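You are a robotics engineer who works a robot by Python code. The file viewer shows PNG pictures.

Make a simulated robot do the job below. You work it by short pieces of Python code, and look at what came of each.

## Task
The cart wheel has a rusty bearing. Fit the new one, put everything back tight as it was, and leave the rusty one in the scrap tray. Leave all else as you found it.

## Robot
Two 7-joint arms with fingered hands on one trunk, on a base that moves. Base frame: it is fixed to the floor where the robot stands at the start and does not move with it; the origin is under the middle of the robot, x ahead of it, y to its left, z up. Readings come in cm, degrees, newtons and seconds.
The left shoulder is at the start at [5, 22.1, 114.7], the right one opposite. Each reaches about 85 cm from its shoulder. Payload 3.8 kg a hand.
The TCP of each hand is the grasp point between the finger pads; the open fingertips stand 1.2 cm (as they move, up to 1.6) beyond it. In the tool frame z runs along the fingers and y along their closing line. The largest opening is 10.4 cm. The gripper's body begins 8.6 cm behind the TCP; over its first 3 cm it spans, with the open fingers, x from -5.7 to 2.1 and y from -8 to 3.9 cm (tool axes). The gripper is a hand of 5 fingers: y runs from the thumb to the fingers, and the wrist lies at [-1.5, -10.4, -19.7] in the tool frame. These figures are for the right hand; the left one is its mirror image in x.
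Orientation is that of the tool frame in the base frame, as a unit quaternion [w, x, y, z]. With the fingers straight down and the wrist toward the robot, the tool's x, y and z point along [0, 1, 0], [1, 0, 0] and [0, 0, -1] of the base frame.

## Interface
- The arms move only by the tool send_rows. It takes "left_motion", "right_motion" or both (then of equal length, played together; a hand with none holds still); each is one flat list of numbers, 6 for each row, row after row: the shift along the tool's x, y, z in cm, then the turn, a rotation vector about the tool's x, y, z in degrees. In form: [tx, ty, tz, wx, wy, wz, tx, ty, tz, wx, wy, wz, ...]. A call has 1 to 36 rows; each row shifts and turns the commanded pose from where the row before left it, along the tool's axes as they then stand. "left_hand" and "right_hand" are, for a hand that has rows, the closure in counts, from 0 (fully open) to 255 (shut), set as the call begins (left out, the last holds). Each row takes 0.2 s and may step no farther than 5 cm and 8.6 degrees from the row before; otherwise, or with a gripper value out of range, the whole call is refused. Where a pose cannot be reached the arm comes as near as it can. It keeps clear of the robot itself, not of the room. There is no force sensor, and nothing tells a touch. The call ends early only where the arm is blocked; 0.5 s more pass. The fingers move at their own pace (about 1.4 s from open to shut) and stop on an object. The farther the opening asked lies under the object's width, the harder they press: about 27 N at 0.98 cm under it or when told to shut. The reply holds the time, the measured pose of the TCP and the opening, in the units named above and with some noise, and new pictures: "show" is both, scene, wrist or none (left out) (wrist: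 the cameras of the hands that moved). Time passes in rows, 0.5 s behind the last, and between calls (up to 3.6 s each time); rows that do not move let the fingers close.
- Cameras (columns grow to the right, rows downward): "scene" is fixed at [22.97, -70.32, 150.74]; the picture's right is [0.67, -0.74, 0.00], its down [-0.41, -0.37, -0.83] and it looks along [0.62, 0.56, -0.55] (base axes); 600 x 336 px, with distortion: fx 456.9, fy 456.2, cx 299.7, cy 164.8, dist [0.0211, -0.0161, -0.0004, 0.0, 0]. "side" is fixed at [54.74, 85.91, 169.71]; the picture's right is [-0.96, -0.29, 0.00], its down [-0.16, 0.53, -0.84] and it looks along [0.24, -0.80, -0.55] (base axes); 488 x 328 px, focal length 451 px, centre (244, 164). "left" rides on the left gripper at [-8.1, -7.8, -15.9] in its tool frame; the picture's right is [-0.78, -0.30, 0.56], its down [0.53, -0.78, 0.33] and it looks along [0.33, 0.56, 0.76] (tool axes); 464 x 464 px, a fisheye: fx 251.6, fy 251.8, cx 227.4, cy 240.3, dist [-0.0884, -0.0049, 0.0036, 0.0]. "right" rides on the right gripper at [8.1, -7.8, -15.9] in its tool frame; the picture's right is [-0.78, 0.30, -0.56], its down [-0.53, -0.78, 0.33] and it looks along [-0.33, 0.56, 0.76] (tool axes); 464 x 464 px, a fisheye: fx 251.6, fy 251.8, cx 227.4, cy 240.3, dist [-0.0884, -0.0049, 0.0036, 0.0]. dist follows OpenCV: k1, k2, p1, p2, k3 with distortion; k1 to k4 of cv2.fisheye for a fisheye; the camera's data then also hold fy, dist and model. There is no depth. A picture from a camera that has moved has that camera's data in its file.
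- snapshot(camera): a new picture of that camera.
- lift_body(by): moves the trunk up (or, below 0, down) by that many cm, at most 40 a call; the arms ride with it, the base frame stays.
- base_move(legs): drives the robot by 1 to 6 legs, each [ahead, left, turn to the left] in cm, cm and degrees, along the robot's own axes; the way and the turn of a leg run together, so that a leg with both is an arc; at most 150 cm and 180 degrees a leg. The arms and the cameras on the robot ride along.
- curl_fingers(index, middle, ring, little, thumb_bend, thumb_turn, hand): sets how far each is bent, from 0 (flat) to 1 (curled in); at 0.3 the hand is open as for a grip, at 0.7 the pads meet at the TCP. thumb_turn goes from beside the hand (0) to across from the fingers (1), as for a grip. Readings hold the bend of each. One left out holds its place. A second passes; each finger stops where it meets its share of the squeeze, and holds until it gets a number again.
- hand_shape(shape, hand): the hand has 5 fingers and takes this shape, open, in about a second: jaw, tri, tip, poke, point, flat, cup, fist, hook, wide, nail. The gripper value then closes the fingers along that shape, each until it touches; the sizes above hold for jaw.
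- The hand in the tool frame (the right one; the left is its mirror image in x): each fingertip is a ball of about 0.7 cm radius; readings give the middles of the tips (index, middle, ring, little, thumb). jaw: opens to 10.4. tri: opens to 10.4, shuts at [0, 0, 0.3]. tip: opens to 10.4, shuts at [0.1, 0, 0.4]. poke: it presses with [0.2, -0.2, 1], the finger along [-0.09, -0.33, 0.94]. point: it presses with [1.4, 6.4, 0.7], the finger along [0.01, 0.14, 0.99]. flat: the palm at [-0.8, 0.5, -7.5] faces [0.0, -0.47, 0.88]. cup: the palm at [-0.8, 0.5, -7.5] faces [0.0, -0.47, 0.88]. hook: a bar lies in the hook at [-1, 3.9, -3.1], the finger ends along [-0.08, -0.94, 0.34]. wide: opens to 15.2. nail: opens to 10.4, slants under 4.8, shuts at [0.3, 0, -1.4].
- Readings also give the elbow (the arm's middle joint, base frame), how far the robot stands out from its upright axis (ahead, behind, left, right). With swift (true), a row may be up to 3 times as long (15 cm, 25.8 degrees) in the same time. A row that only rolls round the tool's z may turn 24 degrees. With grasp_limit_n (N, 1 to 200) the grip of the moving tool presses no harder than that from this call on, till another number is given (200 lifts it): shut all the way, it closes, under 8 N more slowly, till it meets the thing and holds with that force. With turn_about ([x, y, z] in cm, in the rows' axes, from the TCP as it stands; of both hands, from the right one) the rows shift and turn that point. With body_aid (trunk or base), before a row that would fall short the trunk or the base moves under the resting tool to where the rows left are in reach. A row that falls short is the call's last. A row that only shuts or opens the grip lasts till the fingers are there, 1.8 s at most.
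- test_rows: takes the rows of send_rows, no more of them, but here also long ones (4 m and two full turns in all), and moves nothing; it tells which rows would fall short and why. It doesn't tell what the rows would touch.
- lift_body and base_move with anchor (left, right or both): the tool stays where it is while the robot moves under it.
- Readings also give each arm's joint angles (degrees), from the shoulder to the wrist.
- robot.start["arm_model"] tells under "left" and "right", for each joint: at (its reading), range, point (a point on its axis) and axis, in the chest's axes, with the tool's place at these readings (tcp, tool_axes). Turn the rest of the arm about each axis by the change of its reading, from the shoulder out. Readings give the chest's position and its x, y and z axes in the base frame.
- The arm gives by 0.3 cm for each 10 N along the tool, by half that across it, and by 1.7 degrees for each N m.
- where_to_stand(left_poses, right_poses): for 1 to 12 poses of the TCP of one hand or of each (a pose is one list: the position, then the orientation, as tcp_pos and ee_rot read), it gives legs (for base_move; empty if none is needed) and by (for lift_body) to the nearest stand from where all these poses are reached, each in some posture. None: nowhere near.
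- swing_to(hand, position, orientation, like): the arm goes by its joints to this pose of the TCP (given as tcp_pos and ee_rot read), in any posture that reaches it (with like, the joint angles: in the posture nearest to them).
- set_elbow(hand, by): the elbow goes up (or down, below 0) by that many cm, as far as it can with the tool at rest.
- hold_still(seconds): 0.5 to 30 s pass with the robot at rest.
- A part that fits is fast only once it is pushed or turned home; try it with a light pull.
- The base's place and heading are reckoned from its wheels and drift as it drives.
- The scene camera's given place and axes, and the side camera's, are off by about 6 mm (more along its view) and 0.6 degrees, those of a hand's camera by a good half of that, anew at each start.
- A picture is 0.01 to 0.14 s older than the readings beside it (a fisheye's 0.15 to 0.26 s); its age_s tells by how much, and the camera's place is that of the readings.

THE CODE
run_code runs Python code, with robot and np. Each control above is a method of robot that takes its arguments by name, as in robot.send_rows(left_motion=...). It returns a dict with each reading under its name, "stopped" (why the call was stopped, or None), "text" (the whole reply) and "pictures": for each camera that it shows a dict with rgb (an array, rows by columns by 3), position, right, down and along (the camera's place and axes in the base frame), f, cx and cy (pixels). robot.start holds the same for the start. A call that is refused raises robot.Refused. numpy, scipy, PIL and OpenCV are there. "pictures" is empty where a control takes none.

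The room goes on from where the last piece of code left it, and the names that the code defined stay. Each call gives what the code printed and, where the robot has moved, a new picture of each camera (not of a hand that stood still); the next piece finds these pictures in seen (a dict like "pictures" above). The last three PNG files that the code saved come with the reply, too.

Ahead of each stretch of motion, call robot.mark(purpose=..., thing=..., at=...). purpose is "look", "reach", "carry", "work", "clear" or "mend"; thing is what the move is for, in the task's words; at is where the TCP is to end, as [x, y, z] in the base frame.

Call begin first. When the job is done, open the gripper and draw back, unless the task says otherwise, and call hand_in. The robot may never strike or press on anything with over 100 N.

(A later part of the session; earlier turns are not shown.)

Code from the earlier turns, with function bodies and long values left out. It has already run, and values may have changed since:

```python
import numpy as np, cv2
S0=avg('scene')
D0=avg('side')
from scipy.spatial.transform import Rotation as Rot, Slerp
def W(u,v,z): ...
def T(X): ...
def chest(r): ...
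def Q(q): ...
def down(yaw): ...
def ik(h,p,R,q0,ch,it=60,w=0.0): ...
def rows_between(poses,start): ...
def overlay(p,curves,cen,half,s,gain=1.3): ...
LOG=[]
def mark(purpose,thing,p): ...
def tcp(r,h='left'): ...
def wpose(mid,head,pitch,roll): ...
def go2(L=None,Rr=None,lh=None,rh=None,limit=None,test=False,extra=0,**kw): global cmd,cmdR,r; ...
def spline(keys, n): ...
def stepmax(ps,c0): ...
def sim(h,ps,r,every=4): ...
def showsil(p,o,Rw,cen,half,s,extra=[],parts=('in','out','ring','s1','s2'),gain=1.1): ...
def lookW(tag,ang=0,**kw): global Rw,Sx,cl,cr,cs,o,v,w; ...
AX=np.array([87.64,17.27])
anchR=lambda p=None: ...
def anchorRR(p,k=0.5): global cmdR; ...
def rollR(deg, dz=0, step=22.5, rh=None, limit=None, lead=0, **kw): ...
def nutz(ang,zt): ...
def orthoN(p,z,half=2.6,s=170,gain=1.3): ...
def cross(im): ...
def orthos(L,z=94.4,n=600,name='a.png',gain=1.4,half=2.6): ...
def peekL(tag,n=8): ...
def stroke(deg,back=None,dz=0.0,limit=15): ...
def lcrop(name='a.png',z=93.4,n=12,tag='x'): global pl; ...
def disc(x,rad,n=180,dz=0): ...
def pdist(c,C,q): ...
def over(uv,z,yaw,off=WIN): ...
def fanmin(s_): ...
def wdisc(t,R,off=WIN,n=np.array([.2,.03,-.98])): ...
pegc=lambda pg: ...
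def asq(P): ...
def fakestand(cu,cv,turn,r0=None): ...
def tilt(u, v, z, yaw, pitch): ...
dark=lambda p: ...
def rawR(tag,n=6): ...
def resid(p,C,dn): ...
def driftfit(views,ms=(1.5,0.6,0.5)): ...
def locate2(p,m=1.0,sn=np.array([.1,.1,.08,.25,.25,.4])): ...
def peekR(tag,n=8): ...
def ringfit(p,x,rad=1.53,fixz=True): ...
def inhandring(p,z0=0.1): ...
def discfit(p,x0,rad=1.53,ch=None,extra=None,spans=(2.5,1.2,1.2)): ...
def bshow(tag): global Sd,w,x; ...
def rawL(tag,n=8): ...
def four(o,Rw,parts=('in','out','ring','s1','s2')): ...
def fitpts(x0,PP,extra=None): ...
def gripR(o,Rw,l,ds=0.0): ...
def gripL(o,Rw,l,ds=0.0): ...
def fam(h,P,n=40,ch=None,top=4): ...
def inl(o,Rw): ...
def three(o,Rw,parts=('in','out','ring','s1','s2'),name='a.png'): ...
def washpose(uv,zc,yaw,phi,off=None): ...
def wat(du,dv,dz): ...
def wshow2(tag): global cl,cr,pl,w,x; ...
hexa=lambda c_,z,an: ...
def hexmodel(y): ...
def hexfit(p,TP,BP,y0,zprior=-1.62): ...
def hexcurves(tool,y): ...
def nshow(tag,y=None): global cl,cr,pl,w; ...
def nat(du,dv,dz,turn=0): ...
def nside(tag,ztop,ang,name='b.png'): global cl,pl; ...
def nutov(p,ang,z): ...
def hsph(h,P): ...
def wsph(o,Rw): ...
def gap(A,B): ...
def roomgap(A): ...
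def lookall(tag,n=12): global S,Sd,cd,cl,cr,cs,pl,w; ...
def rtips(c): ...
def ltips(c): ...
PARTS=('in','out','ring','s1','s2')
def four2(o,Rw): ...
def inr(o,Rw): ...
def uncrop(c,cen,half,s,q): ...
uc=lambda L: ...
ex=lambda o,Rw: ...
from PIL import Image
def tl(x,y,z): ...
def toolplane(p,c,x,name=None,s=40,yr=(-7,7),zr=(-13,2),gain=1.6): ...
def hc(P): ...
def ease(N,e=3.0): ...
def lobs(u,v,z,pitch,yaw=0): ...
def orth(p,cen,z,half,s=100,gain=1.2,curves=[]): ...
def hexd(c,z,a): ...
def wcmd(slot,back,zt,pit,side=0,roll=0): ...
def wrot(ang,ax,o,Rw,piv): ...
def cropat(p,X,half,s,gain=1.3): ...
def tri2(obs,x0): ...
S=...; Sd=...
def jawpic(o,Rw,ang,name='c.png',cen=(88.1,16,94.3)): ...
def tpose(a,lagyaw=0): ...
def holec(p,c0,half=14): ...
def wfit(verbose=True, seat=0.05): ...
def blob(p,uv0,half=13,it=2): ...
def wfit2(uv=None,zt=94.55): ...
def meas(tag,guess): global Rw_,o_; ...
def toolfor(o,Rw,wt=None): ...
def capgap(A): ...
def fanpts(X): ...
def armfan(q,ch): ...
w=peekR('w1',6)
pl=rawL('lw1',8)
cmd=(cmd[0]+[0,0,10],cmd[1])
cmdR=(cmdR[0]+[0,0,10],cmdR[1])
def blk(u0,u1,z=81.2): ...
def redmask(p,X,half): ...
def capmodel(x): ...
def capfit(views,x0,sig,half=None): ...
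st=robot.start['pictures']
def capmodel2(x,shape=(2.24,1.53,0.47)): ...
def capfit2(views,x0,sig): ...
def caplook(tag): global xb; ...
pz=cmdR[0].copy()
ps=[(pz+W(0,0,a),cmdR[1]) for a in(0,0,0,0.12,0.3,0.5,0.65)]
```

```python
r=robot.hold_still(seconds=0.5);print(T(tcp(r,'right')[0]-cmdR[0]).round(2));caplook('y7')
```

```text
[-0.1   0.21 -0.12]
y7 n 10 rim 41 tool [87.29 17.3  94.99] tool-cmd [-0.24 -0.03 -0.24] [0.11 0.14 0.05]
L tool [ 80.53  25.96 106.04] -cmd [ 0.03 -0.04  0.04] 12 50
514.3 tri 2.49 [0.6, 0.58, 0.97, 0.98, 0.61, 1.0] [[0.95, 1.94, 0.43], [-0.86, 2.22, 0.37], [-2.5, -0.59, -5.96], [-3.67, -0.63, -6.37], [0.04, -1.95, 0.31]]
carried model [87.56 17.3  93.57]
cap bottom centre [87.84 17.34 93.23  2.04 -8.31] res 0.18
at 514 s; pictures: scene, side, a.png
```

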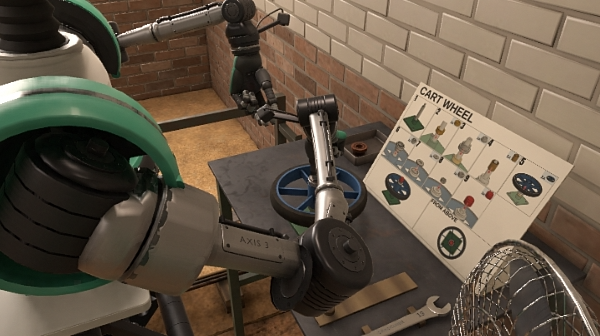

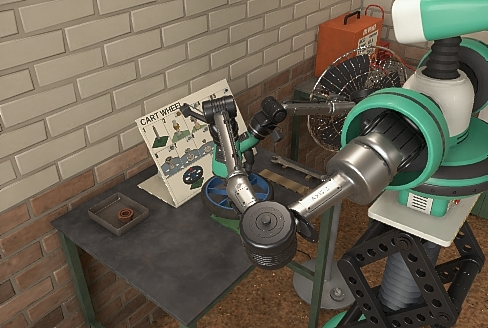

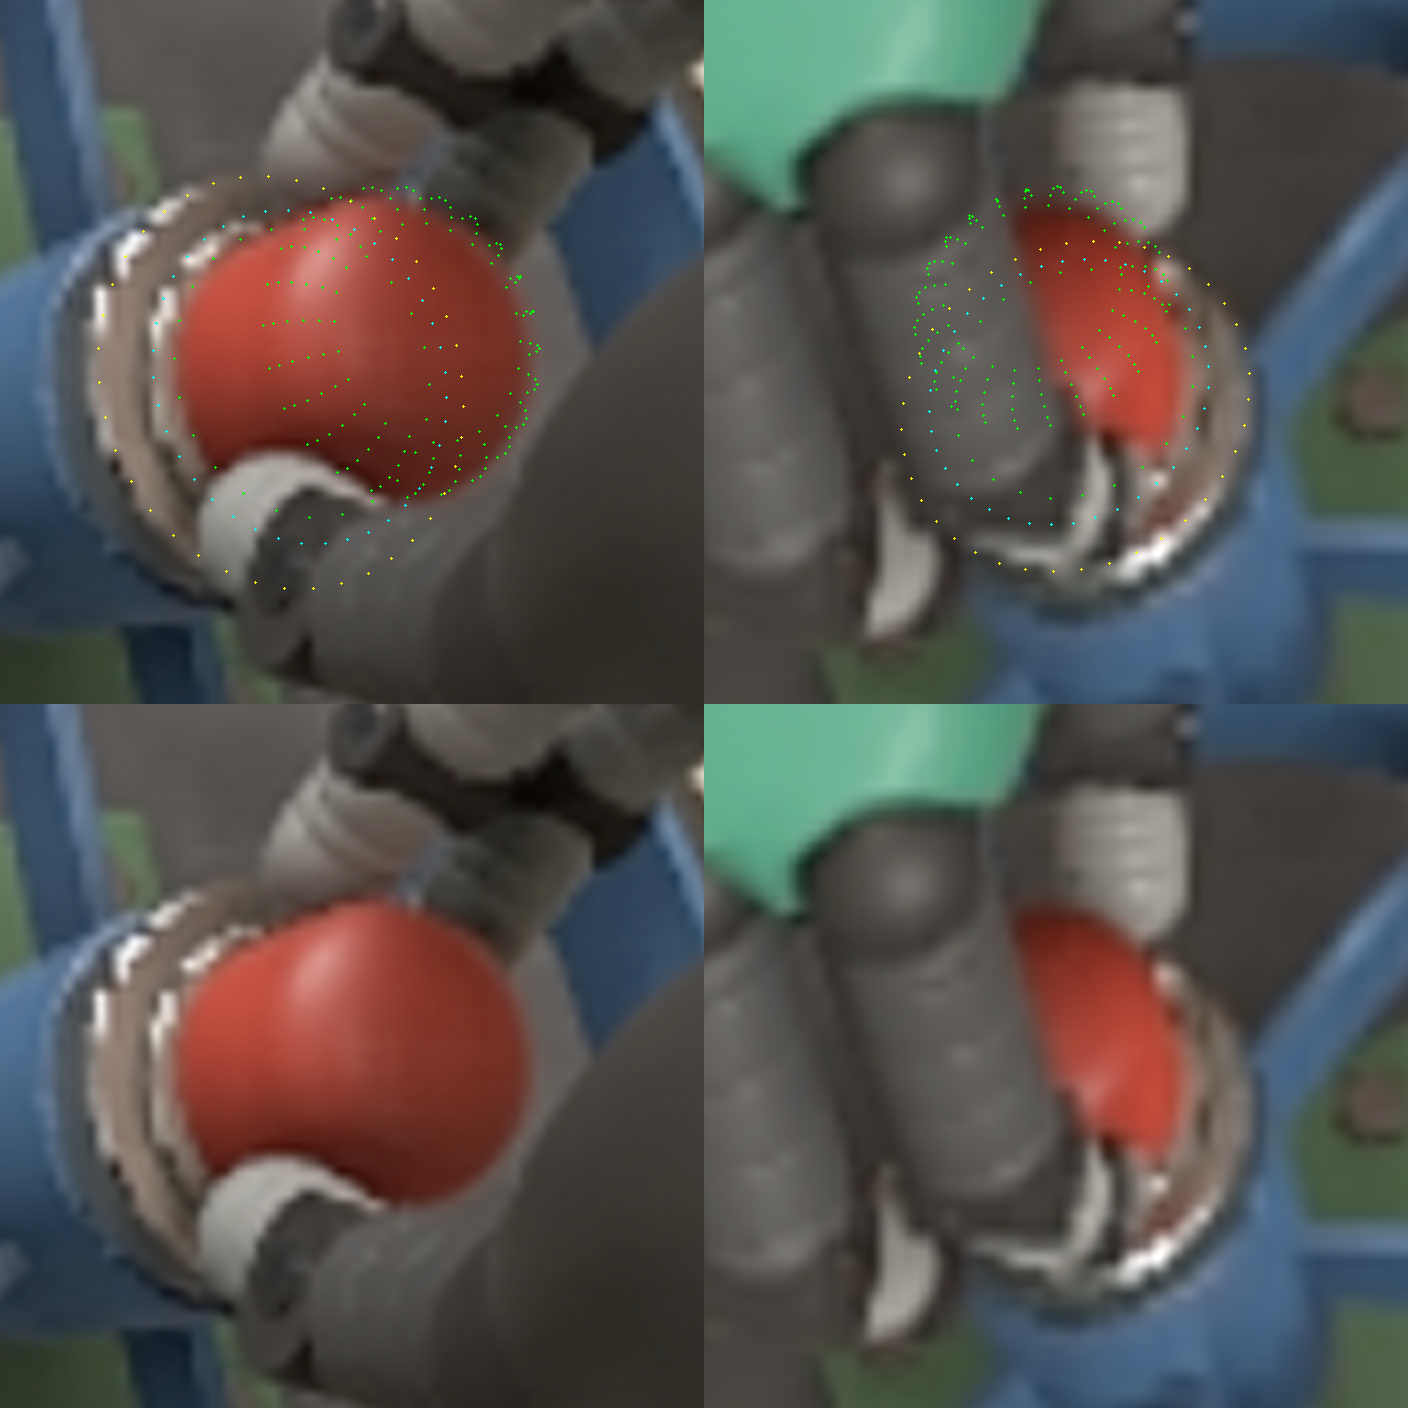

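```python
PE=(W(68,-3,104),down(28))
keys=[cmdR,(cmdR[0]+W(0,0,3.5),cmdR[1]),(W(83.5,13,103),down(47)),PE]
psR=[cmdR]*2+spline(keys,16)
PLe=lobs(68,43,101,38,15);fl=ease(18);rv=Rot.from_matrix(cmd[1].T@PLe[1]).as_rotvec()
psL=[(cmd[0]+(PLe[0]-cmd[0])*t,cmd[1]@Rot.from_rotvec(rv*t).as_matrix()) for t in fl]
q=np.array(r['right_joint angles'],float);ch=chest(r);mn=[]
for P,Q in zip(psR,psL):
    q,e=ik('right',*P,q,ch);mn.append([-e,armfan(q,ch),gap(hsph('right',P),hsph('left',Q)),roomgap(hsph('left',Q))[0]])
mn=np.min(mn,0);print(mn.round(1),q.round(0),stepmax(psR,cmdR),stepmax(psL,cmd),np.array([T(p[0]) for p in psR[:6]]).round(1));sim('left',psL,r,9)
go2(psL,psR,test=True)
```

```text
[-4.4  5.8  6.8 12. ] [ 88.  50. -89. 144.  61. -80.  68.] (np.float64(2.4), np.float64(2.0)) (np.float64(1.4), np.float64(0.5)) [[ 87.5  17.3  95.2]
 [ 87.5  17.3  95.2]
 [ 87.6  17.4  96.7]
 [ 87.5  17.3  98.8]
 [ 86.8  16.5 100.4]
 [ 85.6  15.2 101.7]]
8 [ 74.  34. 104.] m 17 e 0.0 [ 21. 113. -34. 127. 115. -58. 119.] el [ 42.  53. 137.] wr [ 71.  43. 124.]
17 [ 68.  43. 101.] m 18 e 0.0 [ 31. 126. -59. 126. 124. -50.  98.] el [ 37.  51. 140.] wr [ 64.  51. 121.]
18 rows: right hand would fall short: row 15, 16, 17, 18 (row 15: joint 4 at its end (1 is at the shoulder); short by 1.0 cm and 1.0 degrees; no clear posture reaches the last pose from here; it does with the base -10.0 cm ahead and 0.0 to the left; it does with the tool turned by [-3.0, 30.0, 0.0] degrees about the base axes; with body_aid the robot looks for a place from which the rows are in reach)
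left
at 514 s; pictures: scene, side
```

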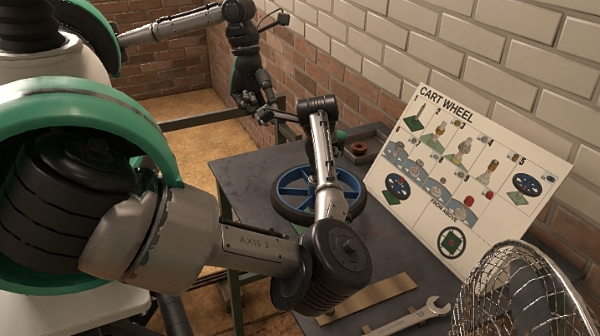

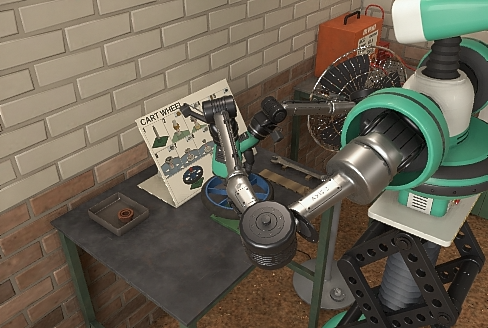

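```python
PE=(W(77,1,106),down(52))
keys=[cmdR,(cmdR[0]+W(0,0,3.5),cmdR[1]),(W(84.5,13,103.5),down(52)),PE]
psR=[cmdR]*3+spline(keys,13)
fl=ease(16);psL=[(cmd[0]+(PLe[0]-cmd[0])*t,cmd[1]@Rot.from_rotvec(rv*t).as_matrix()) for t in fl]
q=np.array(r['right_joint angles'],float);mn=[]
for P,Q in zip(psR,psL):
    q,e=ik('right',*P,q,ch);mn.append([-e,armfan(q,ch),gap(hsph('right',P),hsph('left',Q))])
mn=np.min(mn,0);print(mn.round(1),q.round(0))
tx=robot.test_rows(left_motion=rows_between(psL,cmd),right_motion=rows_between(psR,cmdR))['text'];print(tx[:120])
if 'every row is in reach' in tx and mn[1]>3:
    mark('clear','cap',PE[0]);go2(psL,psR,lh=0,rh=0)
    lookall('z1')
    def big(a,box,n=640):return cv2.resize(np.clip(a[box[1]:box[3],box[0]:box[2]],0,255).astype(np.uint8),(n,n),interpolation=cv2.INTER_CUBIC)
    Image.fromarray(np.vstack([np.hstack([big(a['rgb'],(290,150,350,210),540),big(b['rgb'],(207,152,267,212),540)]) for a,b in((S0,D0),(S,Sd))])).save('a.png')
    Image.fromarray(np.hstack([overlay(w,[],W(*AX,93),50,7,1.3),overlay(pl,[],W(*AX,93),50,7,1.3)[::-1,::-1]])).save('b.png')
```

```text
[-0.   5.8  6.8] [ 51.  42. -50. 133.  58. -81.  22.]
every row is in reach
left fingertips at the last pose, as now bent (base frame): [[79.9, 14.4, 99.3], [78.3, 14.7, 99.3
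Traceback (most recent call last):
  File "code109", line 20, in go2
    show(r,h);t,R=tcp(r,h);tp=r[h+'_fingertips'];print('   read-cmd',T(t-c_[0]).round(2),np.degrees(Rot.from_matrix(c_[1].T@R).as_rotvec()).round(2),'tips',tp[0],tp[1],tp[4])
    ~~~~^^^^^
  File "code11", line 23, in show
    p,R=tcp(r,h);y=RT.T@R[:,1]
        ~~~^^^^^
  File "code62", line 6, in tcp
    t,R=tcp0(r,h);d=CAL['d2'];Rd=Rot.from_rotvec(np.radians(d[3:])).as_matrix();return C0B+Rd@(t-C0B)+d[:3],Rd@R
        ~~~~^^^^^
  File "code10", line 2, in tcp
    def tcp(r,h='left'): return np.array(r[h+'_tcp_pos']),Q(r[h+'_ee_rot'])
                                                          ~^^^^^^^^^^^^^^^^
TypeError: 'tuple' object is not callable
at 518 s; pictures: scene, right, left, side
```

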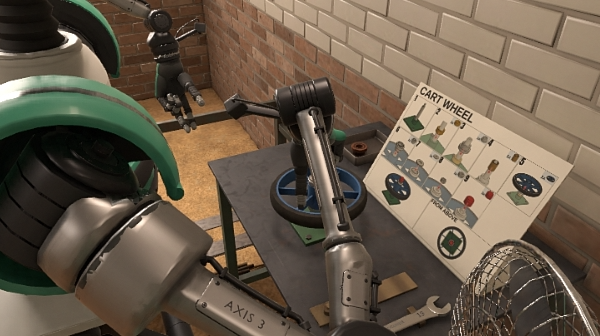

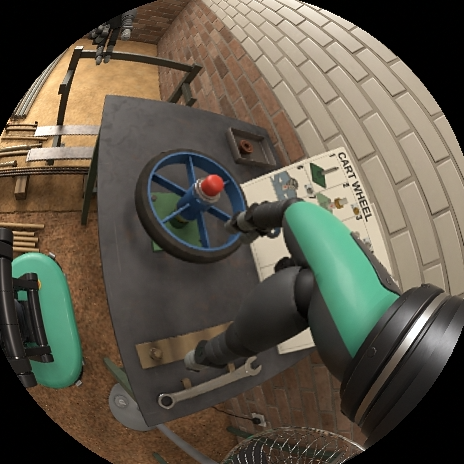

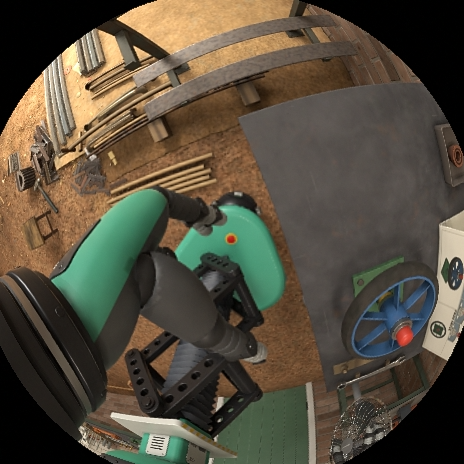

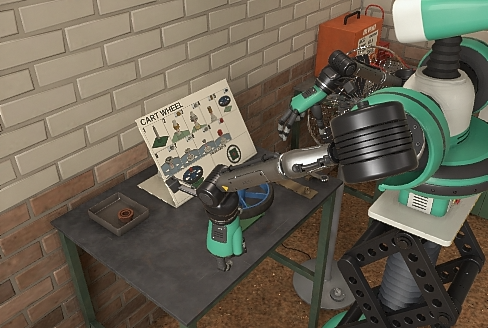

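```python
def Q(q):return Rot.from_quat([q[1],q[2],q[3],q[0]]).as_matrix()
print(r['stopped'],r['left_grip_width'],r['right_grip_width'],T(tcp(r,'left')[0]).round(1),T(tcp(r,'right')[0]).round(1))
lookall('z1')
xf=capfit([(w,22),(pl,16)],[*AX,93.42,2.24,1.53,.47],[.3,.3,.4,.02,.02,.02])
for p in(S0,D0):p.setdefault('kind','scene' if p is S0 else 'side');p.setdefault('pre',1)
try:x0_=capfit([(S0,9),(D0,8)],[*AX,93.42,2.24,1.53,.47],[.3,.3,.4,.02,.02,.02])
except Exception as e:print(e)
o0,Rw0=wpose(W(86.3,-15.3,81.5),0,0,0)
Image.fromarray(np.hstack([overlay(w,[],W(*AX,93),50,7,1.3),overlay(pl,[],W(*AX,93),50,7,1.3)[::-1,::-1]])).save('a.png')
Image.fromarray(np.hstack([showsil(w,o0,Rw0,W(86,-14,81.5),70,5,[],PARTS),overlay(w,[],W(115,40,82),35,10,1.3)])).save('b.png')
u8=lambda a:np.clip(a,0,255).astype(np.uint8)
Image.fromarray(np.vstack([np.hstack([u8(st['scene']['rgb']),cv2.resize(u8(st['side']['rgb']),(500,336))]),np.hstack([u8(S['rgb']),cv2.resize(u8(Sd['rgb']),(500,336))])])).resize((1650,1008),Image.LANCZOS).save('c.png')
```

```text
None 9.82 9.58 [ 67.8  43.1 101.1] [ 76.8   0.9 106. ]
z1 n 20 rim 55 tool [ 76.69   0.75 105.9 ] tool-cmd [-0.31 -0.25 -0.1 ] [-0.01  0.1   0.1 ]
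L tool [ 67.92  42.75 101.08] -cmd [-0.08 -0.25  0.08] 7 55
cap [87.68 17.28 93.39  2.27  1.55  0.46] res [0.14, 0.24]
cap [87.65 17.39 93.24  2.23  1.48  0.48] res [0.48, 0.47]
at 526 s; pictures: a.png, b.png, c.png
```

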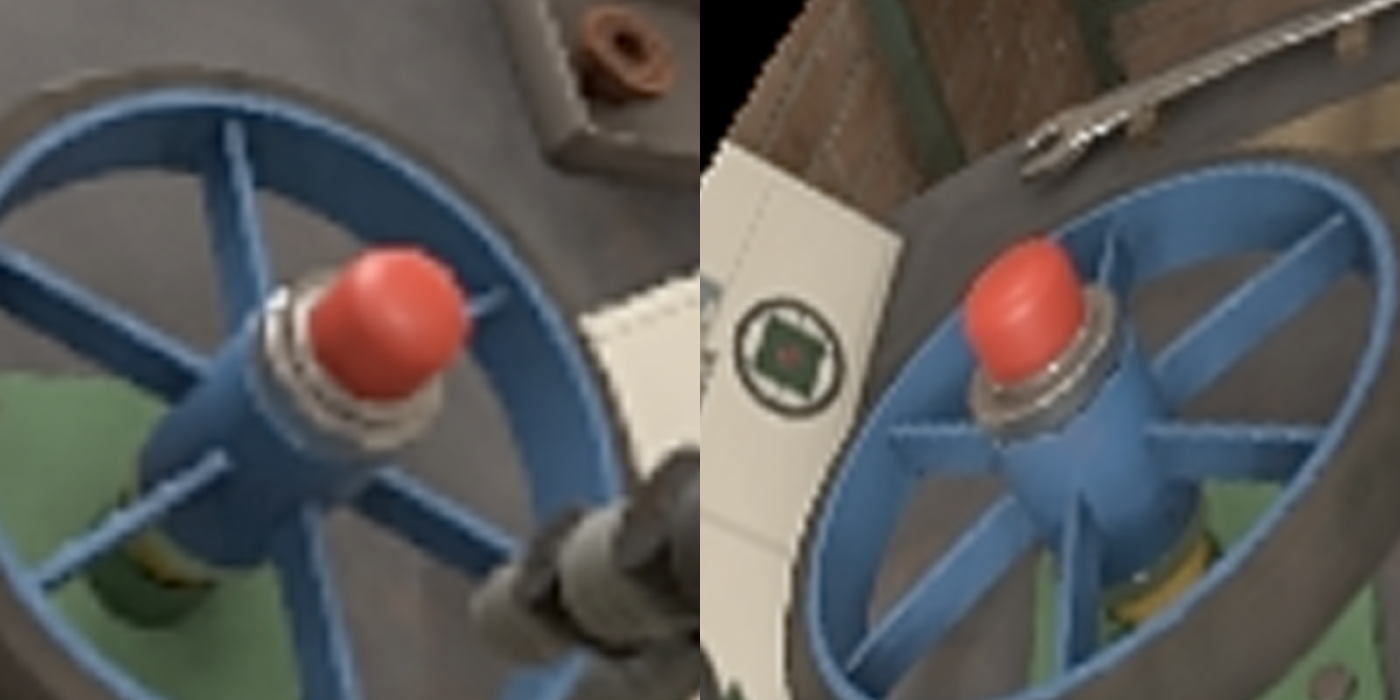

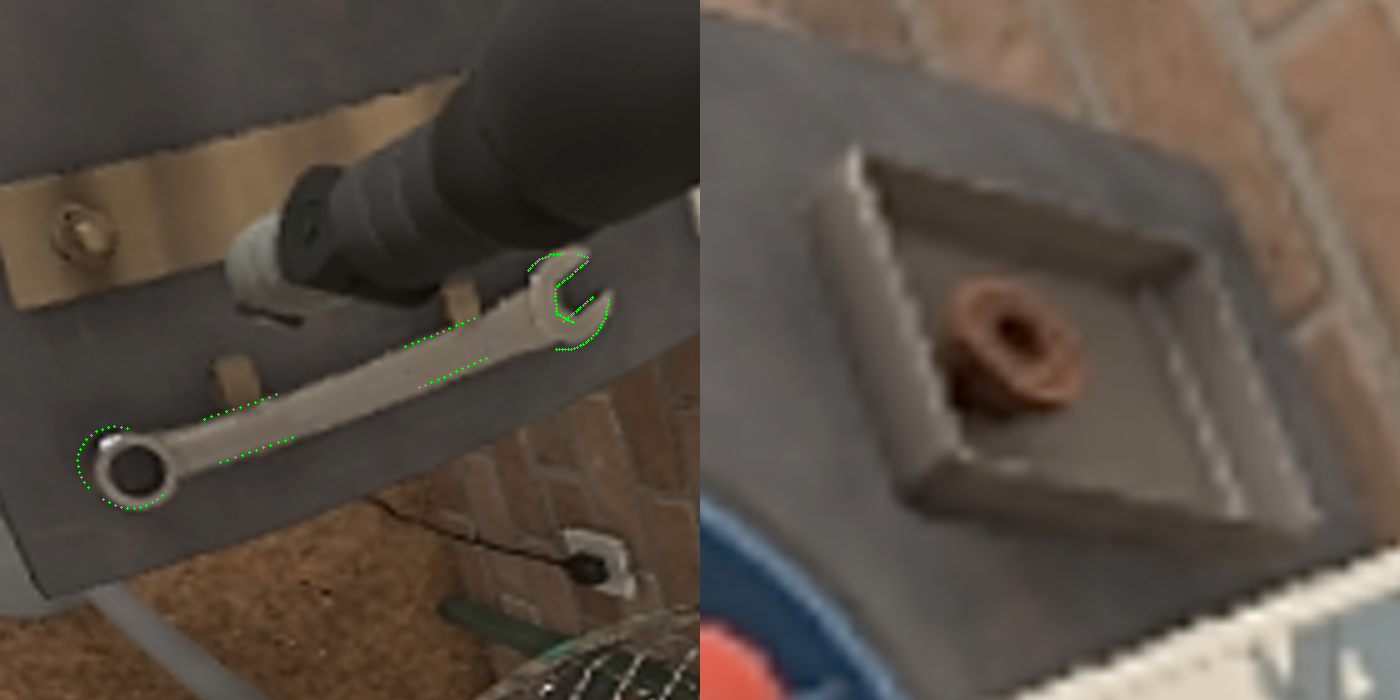

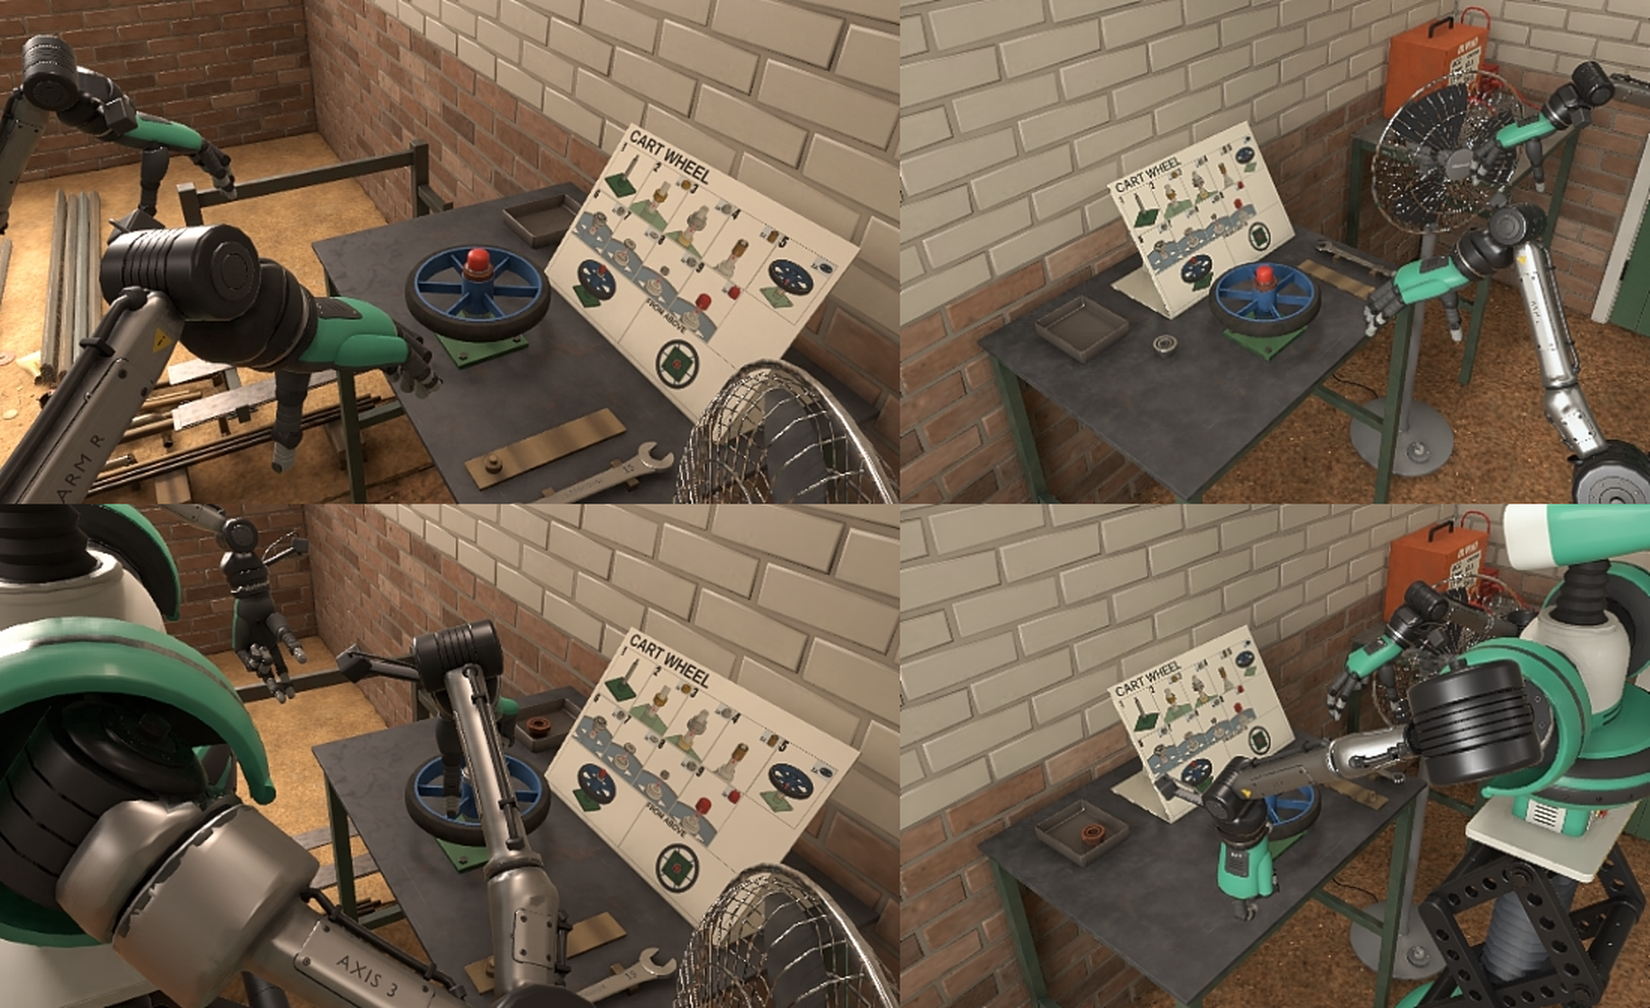

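Request:
hand_in()

```text
Handed in.
```

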